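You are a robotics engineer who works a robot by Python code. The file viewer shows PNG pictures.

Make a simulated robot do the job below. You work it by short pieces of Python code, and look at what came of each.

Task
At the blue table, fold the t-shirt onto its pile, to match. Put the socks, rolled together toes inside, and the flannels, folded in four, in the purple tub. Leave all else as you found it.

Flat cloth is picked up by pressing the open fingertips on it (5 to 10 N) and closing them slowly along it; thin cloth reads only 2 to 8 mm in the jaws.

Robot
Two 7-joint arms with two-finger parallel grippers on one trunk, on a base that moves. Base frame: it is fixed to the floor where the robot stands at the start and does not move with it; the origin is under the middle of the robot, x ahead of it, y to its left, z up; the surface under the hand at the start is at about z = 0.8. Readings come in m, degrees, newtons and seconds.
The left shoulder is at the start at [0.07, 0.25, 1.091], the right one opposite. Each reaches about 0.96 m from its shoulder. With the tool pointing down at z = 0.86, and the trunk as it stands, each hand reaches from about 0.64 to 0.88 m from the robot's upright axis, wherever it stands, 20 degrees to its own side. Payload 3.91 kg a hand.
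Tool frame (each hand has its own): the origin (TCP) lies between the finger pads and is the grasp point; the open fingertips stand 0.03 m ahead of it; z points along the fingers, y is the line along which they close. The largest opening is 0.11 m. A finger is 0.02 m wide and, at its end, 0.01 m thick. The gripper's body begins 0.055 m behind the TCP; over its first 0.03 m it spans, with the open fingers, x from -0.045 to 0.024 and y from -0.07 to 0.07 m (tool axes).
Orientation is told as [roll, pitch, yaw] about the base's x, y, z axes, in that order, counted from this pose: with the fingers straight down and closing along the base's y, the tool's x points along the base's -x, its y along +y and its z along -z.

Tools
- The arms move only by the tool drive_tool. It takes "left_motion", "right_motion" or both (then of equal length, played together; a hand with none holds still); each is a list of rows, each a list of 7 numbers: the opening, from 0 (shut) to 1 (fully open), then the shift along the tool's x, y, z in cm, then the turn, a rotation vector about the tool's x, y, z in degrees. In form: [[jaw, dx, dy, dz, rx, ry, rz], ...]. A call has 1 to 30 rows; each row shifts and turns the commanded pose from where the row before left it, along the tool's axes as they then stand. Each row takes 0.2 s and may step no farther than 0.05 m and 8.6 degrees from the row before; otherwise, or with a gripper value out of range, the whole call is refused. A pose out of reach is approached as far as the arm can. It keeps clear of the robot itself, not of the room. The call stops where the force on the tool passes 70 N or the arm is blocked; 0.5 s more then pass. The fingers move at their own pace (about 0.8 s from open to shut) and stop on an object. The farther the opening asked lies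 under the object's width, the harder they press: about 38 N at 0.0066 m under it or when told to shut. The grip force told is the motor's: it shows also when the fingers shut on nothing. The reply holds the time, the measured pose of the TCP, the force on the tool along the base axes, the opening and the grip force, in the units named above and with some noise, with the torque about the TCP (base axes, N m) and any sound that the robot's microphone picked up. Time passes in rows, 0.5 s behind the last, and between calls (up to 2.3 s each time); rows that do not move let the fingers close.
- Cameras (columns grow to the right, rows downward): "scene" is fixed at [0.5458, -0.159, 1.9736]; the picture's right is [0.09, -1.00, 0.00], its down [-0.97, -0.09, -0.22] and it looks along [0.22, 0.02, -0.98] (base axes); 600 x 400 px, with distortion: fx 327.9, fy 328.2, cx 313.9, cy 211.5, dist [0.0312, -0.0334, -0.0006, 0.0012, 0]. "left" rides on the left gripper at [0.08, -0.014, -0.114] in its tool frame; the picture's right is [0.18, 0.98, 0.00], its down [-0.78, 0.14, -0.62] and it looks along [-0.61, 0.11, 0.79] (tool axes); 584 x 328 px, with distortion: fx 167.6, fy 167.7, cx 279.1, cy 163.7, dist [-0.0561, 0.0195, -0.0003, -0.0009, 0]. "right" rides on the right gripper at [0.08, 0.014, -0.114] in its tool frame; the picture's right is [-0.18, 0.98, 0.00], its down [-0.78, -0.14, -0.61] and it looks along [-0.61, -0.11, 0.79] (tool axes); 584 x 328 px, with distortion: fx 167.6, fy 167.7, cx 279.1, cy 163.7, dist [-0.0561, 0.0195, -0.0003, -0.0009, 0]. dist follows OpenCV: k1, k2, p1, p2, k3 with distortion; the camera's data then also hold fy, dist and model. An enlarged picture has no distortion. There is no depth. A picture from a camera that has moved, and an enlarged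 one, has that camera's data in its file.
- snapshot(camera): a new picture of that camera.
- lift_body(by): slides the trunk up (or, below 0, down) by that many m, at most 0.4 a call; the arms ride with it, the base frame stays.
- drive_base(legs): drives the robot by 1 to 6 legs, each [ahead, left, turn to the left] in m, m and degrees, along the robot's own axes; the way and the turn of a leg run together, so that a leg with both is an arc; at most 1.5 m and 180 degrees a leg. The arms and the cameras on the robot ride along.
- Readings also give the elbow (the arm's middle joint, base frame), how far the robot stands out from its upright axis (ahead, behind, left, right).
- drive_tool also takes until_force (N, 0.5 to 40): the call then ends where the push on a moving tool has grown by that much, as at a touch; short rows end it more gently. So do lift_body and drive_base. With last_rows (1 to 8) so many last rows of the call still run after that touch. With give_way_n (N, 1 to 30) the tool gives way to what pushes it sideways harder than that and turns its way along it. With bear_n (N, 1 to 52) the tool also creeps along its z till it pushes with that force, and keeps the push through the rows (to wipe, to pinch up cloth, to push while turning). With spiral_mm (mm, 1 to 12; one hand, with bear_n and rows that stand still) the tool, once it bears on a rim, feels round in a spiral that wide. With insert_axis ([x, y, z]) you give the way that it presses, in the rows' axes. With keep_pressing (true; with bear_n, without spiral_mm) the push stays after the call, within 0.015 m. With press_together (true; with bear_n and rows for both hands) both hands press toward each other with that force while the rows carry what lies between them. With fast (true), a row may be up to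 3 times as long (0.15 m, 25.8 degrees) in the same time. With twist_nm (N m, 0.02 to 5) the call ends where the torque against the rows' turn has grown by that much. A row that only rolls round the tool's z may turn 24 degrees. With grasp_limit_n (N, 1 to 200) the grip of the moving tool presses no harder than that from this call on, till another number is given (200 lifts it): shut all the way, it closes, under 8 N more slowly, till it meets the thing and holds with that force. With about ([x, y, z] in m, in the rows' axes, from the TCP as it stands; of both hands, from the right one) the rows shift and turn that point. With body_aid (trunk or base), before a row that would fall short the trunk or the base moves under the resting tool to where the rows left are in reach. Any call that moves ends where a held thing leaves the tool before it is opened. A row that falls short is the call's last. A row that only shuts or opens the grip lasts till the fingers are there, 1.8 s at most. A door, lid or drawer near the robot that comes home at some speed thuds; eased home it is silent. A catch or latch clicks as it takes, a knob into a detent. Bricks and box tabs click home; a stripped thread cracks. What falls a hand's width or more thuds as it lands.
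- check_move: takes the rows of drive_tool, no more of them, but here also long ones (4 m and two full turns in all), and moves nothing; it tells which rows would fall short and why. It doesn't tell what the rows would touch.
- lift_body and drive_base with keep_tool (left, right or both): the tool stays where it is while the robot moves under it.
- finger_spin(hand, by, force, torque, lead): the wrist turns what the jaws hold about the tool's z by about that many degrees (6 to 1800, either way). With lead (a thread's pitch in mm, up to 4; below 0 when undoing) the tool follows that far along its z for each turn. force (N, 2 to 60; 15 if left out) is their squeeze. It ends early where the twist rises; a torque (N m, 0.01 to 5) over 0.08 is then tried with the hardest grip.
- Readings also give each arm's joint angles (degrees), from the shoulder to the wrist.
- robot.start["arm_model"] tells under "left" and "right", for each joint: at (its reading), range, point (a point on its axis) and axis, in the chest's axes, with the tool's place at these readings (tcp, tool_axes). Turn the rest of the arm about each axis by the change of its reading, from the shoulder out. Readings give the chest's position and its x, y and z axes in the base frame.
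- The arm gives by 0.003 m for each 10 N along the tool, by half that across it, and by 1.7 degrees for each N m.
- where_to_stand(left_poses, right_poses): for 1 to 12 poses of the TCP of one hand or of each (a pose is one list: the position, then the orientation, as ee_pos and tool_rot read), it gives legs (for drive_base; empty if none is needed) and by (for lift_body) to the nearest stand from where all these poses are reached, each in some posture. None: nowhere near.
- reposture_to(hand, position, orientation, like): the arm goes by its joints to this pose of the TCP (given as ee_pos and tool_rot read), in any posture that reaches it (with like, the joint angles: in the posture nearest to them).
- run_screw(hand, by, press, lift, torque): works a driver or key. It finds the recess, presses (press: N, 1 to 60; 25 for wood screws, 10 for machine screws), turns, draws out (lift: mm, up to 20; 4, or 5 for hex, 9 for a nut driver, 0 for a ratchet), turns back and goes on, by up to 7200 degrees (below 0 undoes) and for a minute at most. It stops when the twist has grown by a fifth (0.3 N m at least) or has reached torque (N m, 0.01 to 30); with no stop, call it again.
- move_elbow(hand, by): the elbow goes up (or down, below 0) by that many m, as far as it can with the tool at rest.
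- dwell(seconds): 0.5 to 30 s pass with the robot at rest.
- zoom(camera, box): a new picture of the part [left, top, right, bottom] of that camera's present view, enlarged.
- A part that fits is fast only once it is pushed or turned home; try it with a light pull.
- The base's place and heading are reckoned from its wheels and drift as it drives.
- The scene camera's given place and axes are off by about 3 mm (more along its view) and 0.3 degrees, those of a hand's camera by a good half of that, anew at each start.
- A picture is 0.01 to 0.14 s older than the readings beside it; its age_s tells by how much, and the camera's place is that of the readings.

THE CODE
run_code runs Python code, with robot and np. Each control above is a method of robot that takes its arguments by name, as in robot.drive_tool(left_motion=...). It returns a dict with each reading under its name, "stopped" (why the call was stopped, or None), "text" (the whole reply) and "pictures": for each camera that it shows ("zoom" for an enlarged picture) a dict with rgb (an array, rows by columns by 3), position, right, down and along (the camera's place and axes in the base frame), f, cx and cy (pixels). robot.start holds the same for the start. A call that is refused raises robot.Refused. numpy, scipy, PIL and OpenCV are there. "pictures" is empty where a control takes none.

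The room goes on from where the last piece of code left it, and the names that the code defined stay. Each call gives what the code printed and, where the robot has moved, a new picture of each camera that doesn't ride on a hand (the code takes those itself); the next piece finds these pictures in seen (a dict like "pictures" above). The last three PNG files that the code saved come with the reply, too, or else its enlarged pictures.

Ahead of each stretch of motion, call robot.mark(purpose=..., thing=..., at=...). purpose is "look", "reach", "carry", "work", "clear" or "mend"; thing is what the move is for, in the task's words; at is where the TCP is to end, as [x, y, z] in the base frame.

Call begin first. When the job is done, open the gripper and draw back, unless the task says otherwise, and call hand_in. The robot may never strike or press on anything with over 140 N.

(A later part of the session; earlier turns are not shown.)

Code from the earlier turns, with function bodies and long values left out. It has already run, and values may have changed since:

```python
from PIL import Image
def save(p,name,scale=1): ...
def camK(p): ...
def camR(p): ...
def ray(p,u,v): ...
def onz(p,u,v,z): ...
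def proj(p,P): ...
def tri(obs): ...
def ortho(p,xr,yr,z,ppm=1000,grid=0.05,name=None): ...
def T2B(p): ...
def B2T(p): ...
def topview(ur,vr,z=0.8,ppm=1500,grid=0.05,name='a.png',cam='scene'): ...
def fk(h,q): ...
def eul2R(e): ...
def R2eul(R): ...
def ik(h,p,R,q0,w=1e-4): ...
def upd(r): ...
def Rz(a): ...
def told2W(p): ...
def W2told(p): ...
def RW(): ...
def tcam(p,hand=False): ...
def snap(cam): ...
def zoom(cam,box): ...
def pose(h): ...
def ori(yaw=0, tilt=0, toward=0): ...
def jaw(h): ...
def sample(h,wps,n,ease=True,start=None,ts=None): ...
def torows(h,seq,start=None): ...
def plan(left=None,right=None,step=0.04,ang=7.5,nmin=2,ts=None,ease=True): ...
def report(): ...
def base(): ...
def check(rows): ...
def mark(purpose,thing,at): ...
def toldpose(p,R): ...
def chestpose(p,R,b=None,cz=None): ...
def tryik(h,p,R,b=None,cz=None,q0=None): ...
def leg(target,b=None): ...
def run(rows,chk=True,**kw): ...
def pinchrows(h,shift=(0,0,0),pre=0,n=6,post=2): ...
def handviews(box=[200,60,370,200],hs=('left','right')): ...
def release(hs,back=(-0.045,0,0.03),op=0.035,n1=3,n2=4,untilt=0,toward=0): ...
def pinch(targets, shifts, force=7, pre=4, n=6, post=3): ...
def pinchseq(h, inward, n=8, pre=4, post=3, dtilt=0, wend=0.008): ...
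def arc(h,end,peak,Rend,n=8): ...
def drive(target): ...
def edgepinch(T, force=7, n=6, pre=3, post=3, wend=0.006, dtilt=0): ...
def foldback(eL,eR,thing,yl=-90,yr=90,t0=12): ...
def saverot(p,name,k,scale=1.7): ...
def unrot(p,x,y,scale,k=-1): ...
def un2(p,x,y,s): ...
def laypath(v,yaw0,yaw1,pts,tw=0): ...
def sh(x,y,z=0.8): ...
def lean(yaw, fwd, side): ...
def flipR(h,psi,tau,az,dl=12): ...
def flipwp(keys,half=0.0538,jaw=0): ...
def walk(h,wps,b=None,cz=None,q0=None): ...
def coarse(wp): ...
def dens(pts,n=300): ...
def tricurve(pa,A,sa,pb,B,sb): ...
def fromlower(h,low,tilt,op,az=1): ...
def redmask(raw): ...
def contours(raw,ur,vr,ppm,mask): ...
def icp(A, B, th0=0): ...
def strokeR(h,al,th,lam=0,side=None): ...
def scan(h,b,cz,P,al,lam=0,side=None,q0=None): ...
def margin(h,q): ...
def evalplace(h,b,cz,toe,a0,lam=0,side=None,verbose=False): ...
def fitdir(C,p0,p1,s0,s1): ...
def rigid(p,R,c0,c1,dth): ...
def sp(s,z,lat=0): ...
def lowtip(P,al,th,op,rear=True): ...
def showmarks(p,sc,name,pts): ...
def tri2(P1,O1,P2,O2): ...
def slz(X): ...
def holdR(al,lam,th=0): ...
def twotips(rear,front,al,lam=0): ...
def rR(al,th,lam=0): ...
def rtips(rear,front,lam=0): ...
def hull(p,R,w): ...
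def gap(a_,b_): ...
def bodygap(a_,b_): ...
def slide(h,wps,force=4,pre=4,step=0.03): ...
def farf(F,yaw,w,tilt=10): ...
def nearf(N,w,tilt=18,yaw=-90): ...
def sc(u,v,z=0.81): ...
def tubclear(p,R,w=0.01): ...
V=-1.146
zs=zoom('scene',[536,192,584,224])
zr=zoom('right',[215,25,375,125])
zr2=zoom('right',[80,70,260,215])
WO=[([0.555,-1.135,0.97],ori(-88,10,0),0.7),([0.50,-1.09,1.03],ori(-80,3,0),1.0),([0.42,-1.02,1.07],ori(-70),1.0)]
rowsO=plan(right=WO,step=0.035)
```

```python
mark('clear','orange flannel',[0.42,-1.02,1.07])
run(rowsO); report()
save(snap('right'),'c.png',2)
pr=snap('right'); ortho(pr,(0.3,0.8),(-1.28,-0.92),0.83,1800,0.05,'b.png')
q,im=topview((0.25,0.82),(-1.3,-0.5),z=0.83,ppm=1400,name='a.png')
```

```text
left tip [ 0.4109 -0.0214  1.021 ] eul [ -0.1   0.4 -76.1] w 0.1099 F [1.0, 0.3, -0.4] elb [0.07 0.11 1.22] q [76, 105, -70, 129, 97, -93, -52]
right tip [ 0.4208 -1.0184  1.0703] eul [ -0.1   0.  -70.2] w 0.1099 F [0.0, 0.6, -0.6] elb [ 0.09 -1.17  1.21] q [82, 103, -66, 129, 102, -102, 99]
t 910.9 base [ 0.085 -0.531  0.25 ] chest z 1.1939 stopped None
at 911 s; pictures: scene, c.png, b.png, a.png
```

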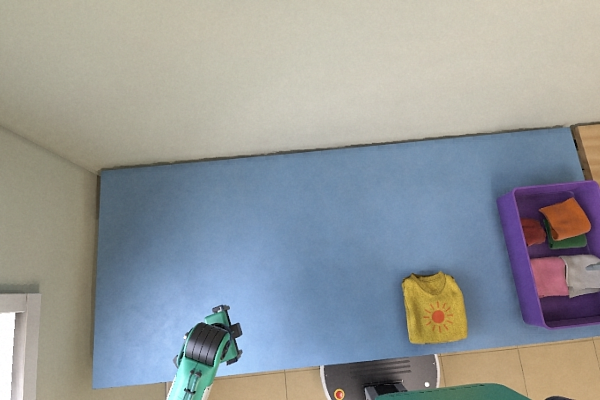

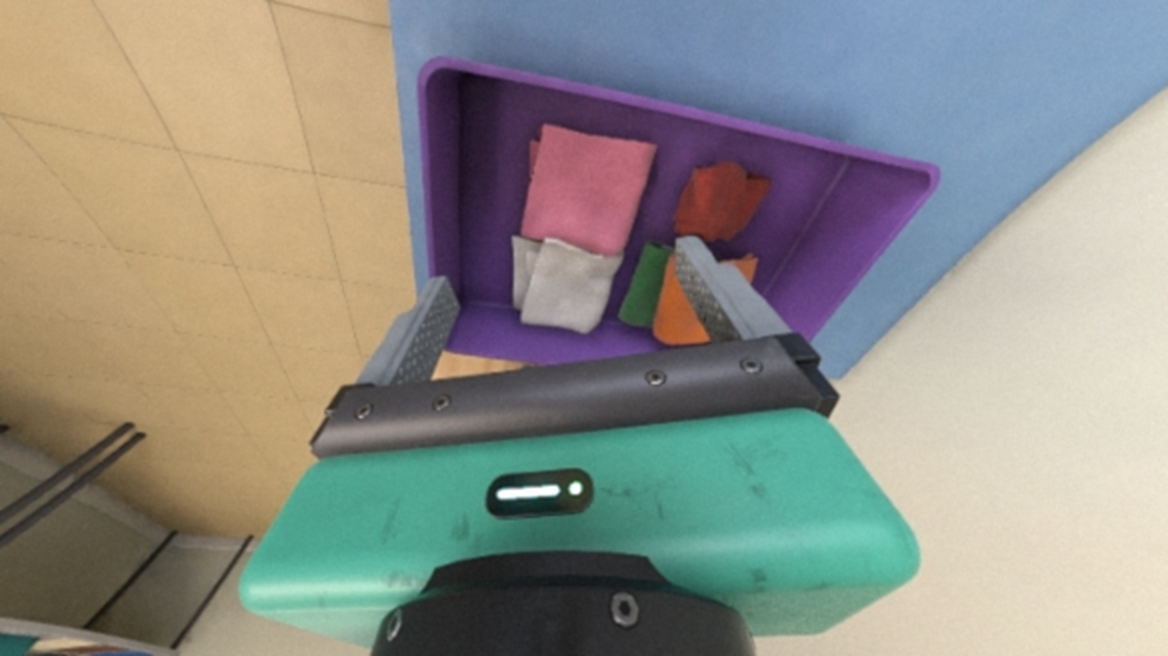

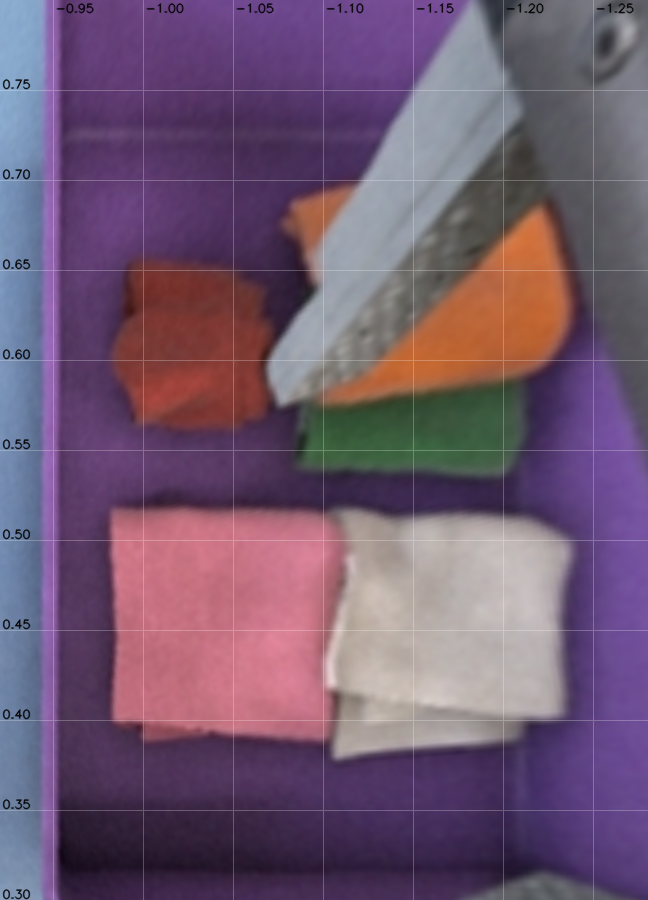

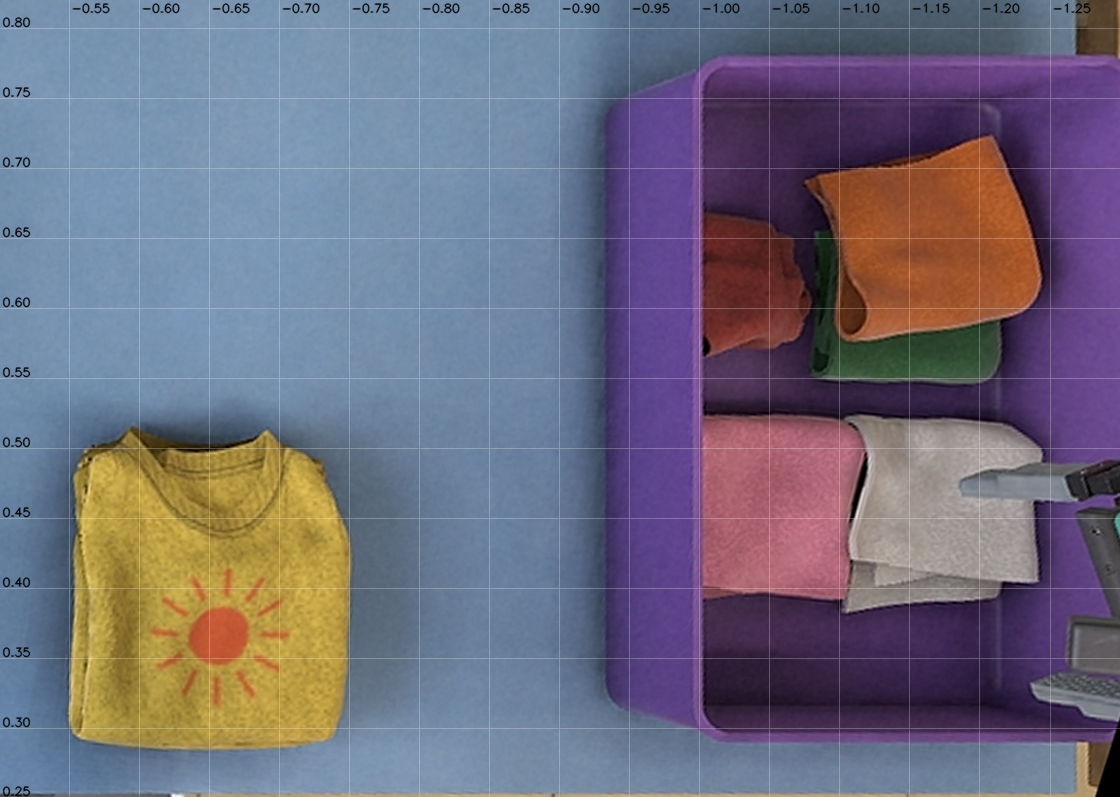

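```python
a=Image.fromarray(np.asarray(robot.start['pictures']['scene']['rgb']).astype(np.uint8)).crop((60,100,600,400)).resize((1080,600),Image.LANCZOS)
b=Image.fromarray(np.asarray(snap('scene')['rgb']).astype(np.uint8)).crop((60,100,600,400)).resize((1080,600),Image.LANCZOS)
c=Image.new('RGB',(1080,1200)); c.paste(a,(0,0)); c.paste(b,(0,600)); c.save('a.png')
save(zoom('right',[245,50,400,180]),'b.png',1.8)
save(zoom('scene',[385,260,485,355]),'c.png',1.6)
```

```text
at 911 s; pictures: a.png, b.png, c.png
```

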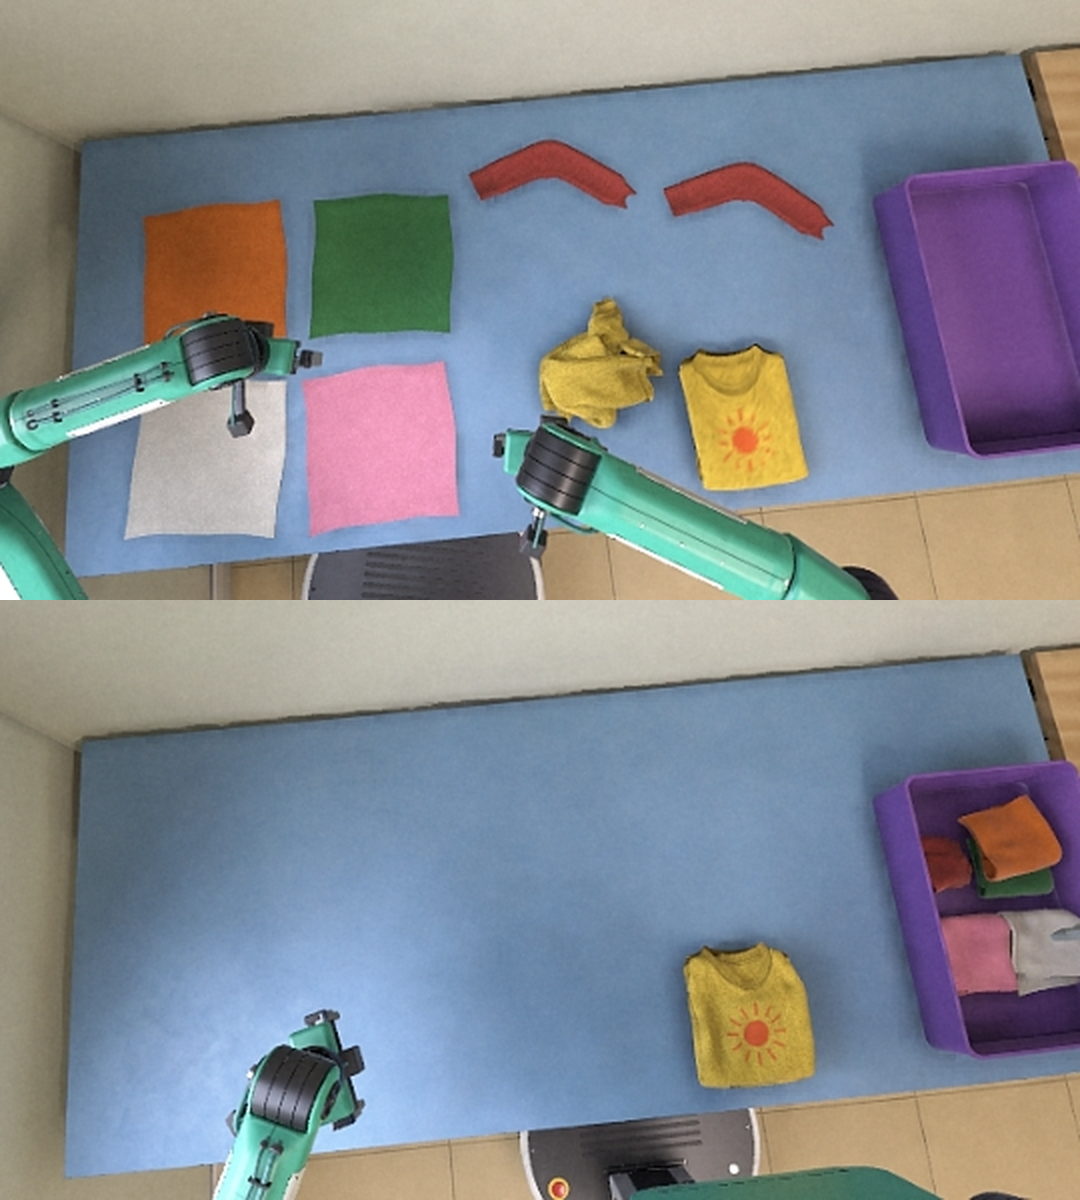

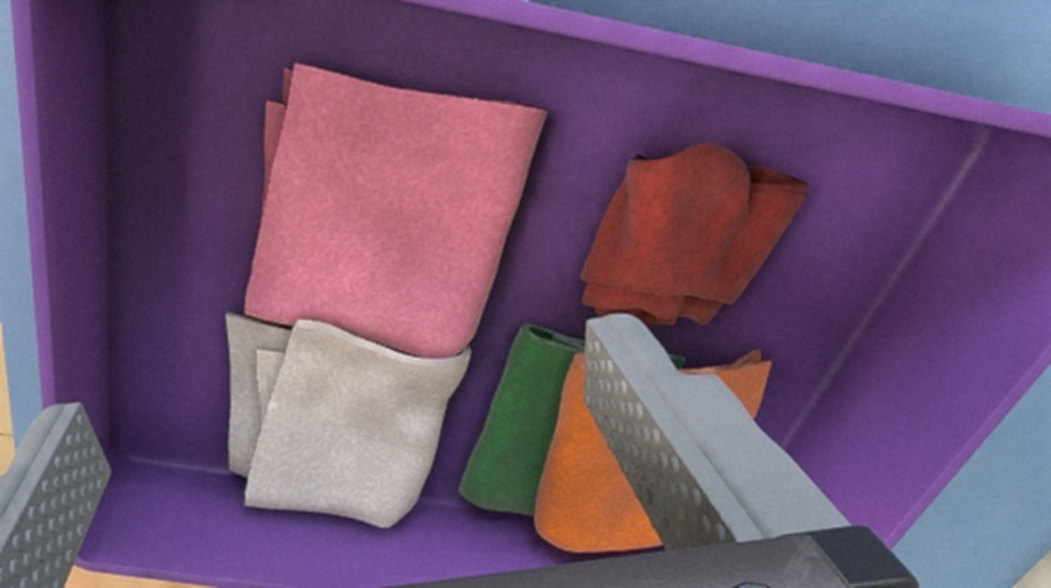

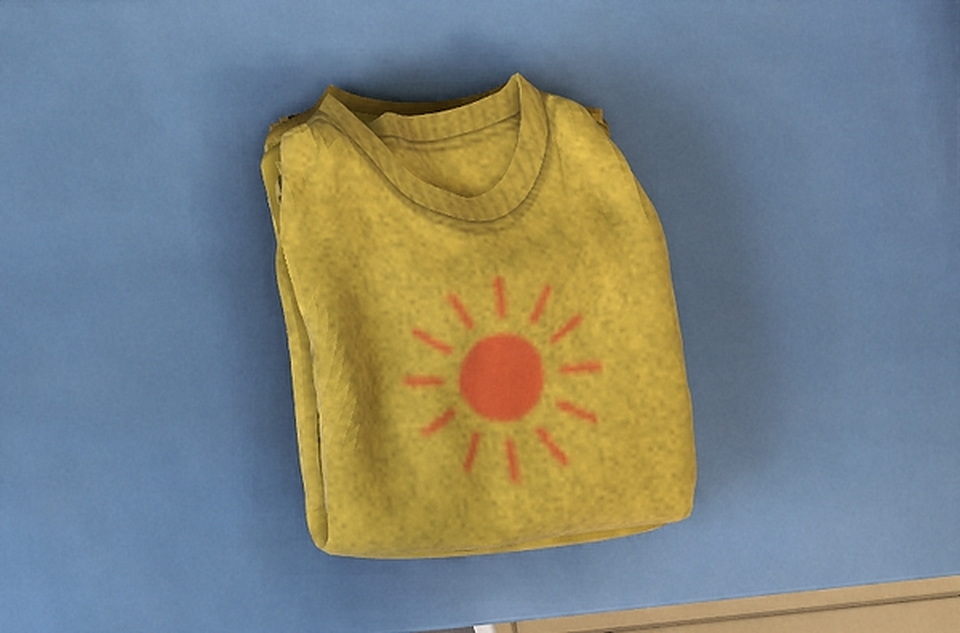

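Request:
hand_in()

```text
Handed in.
```

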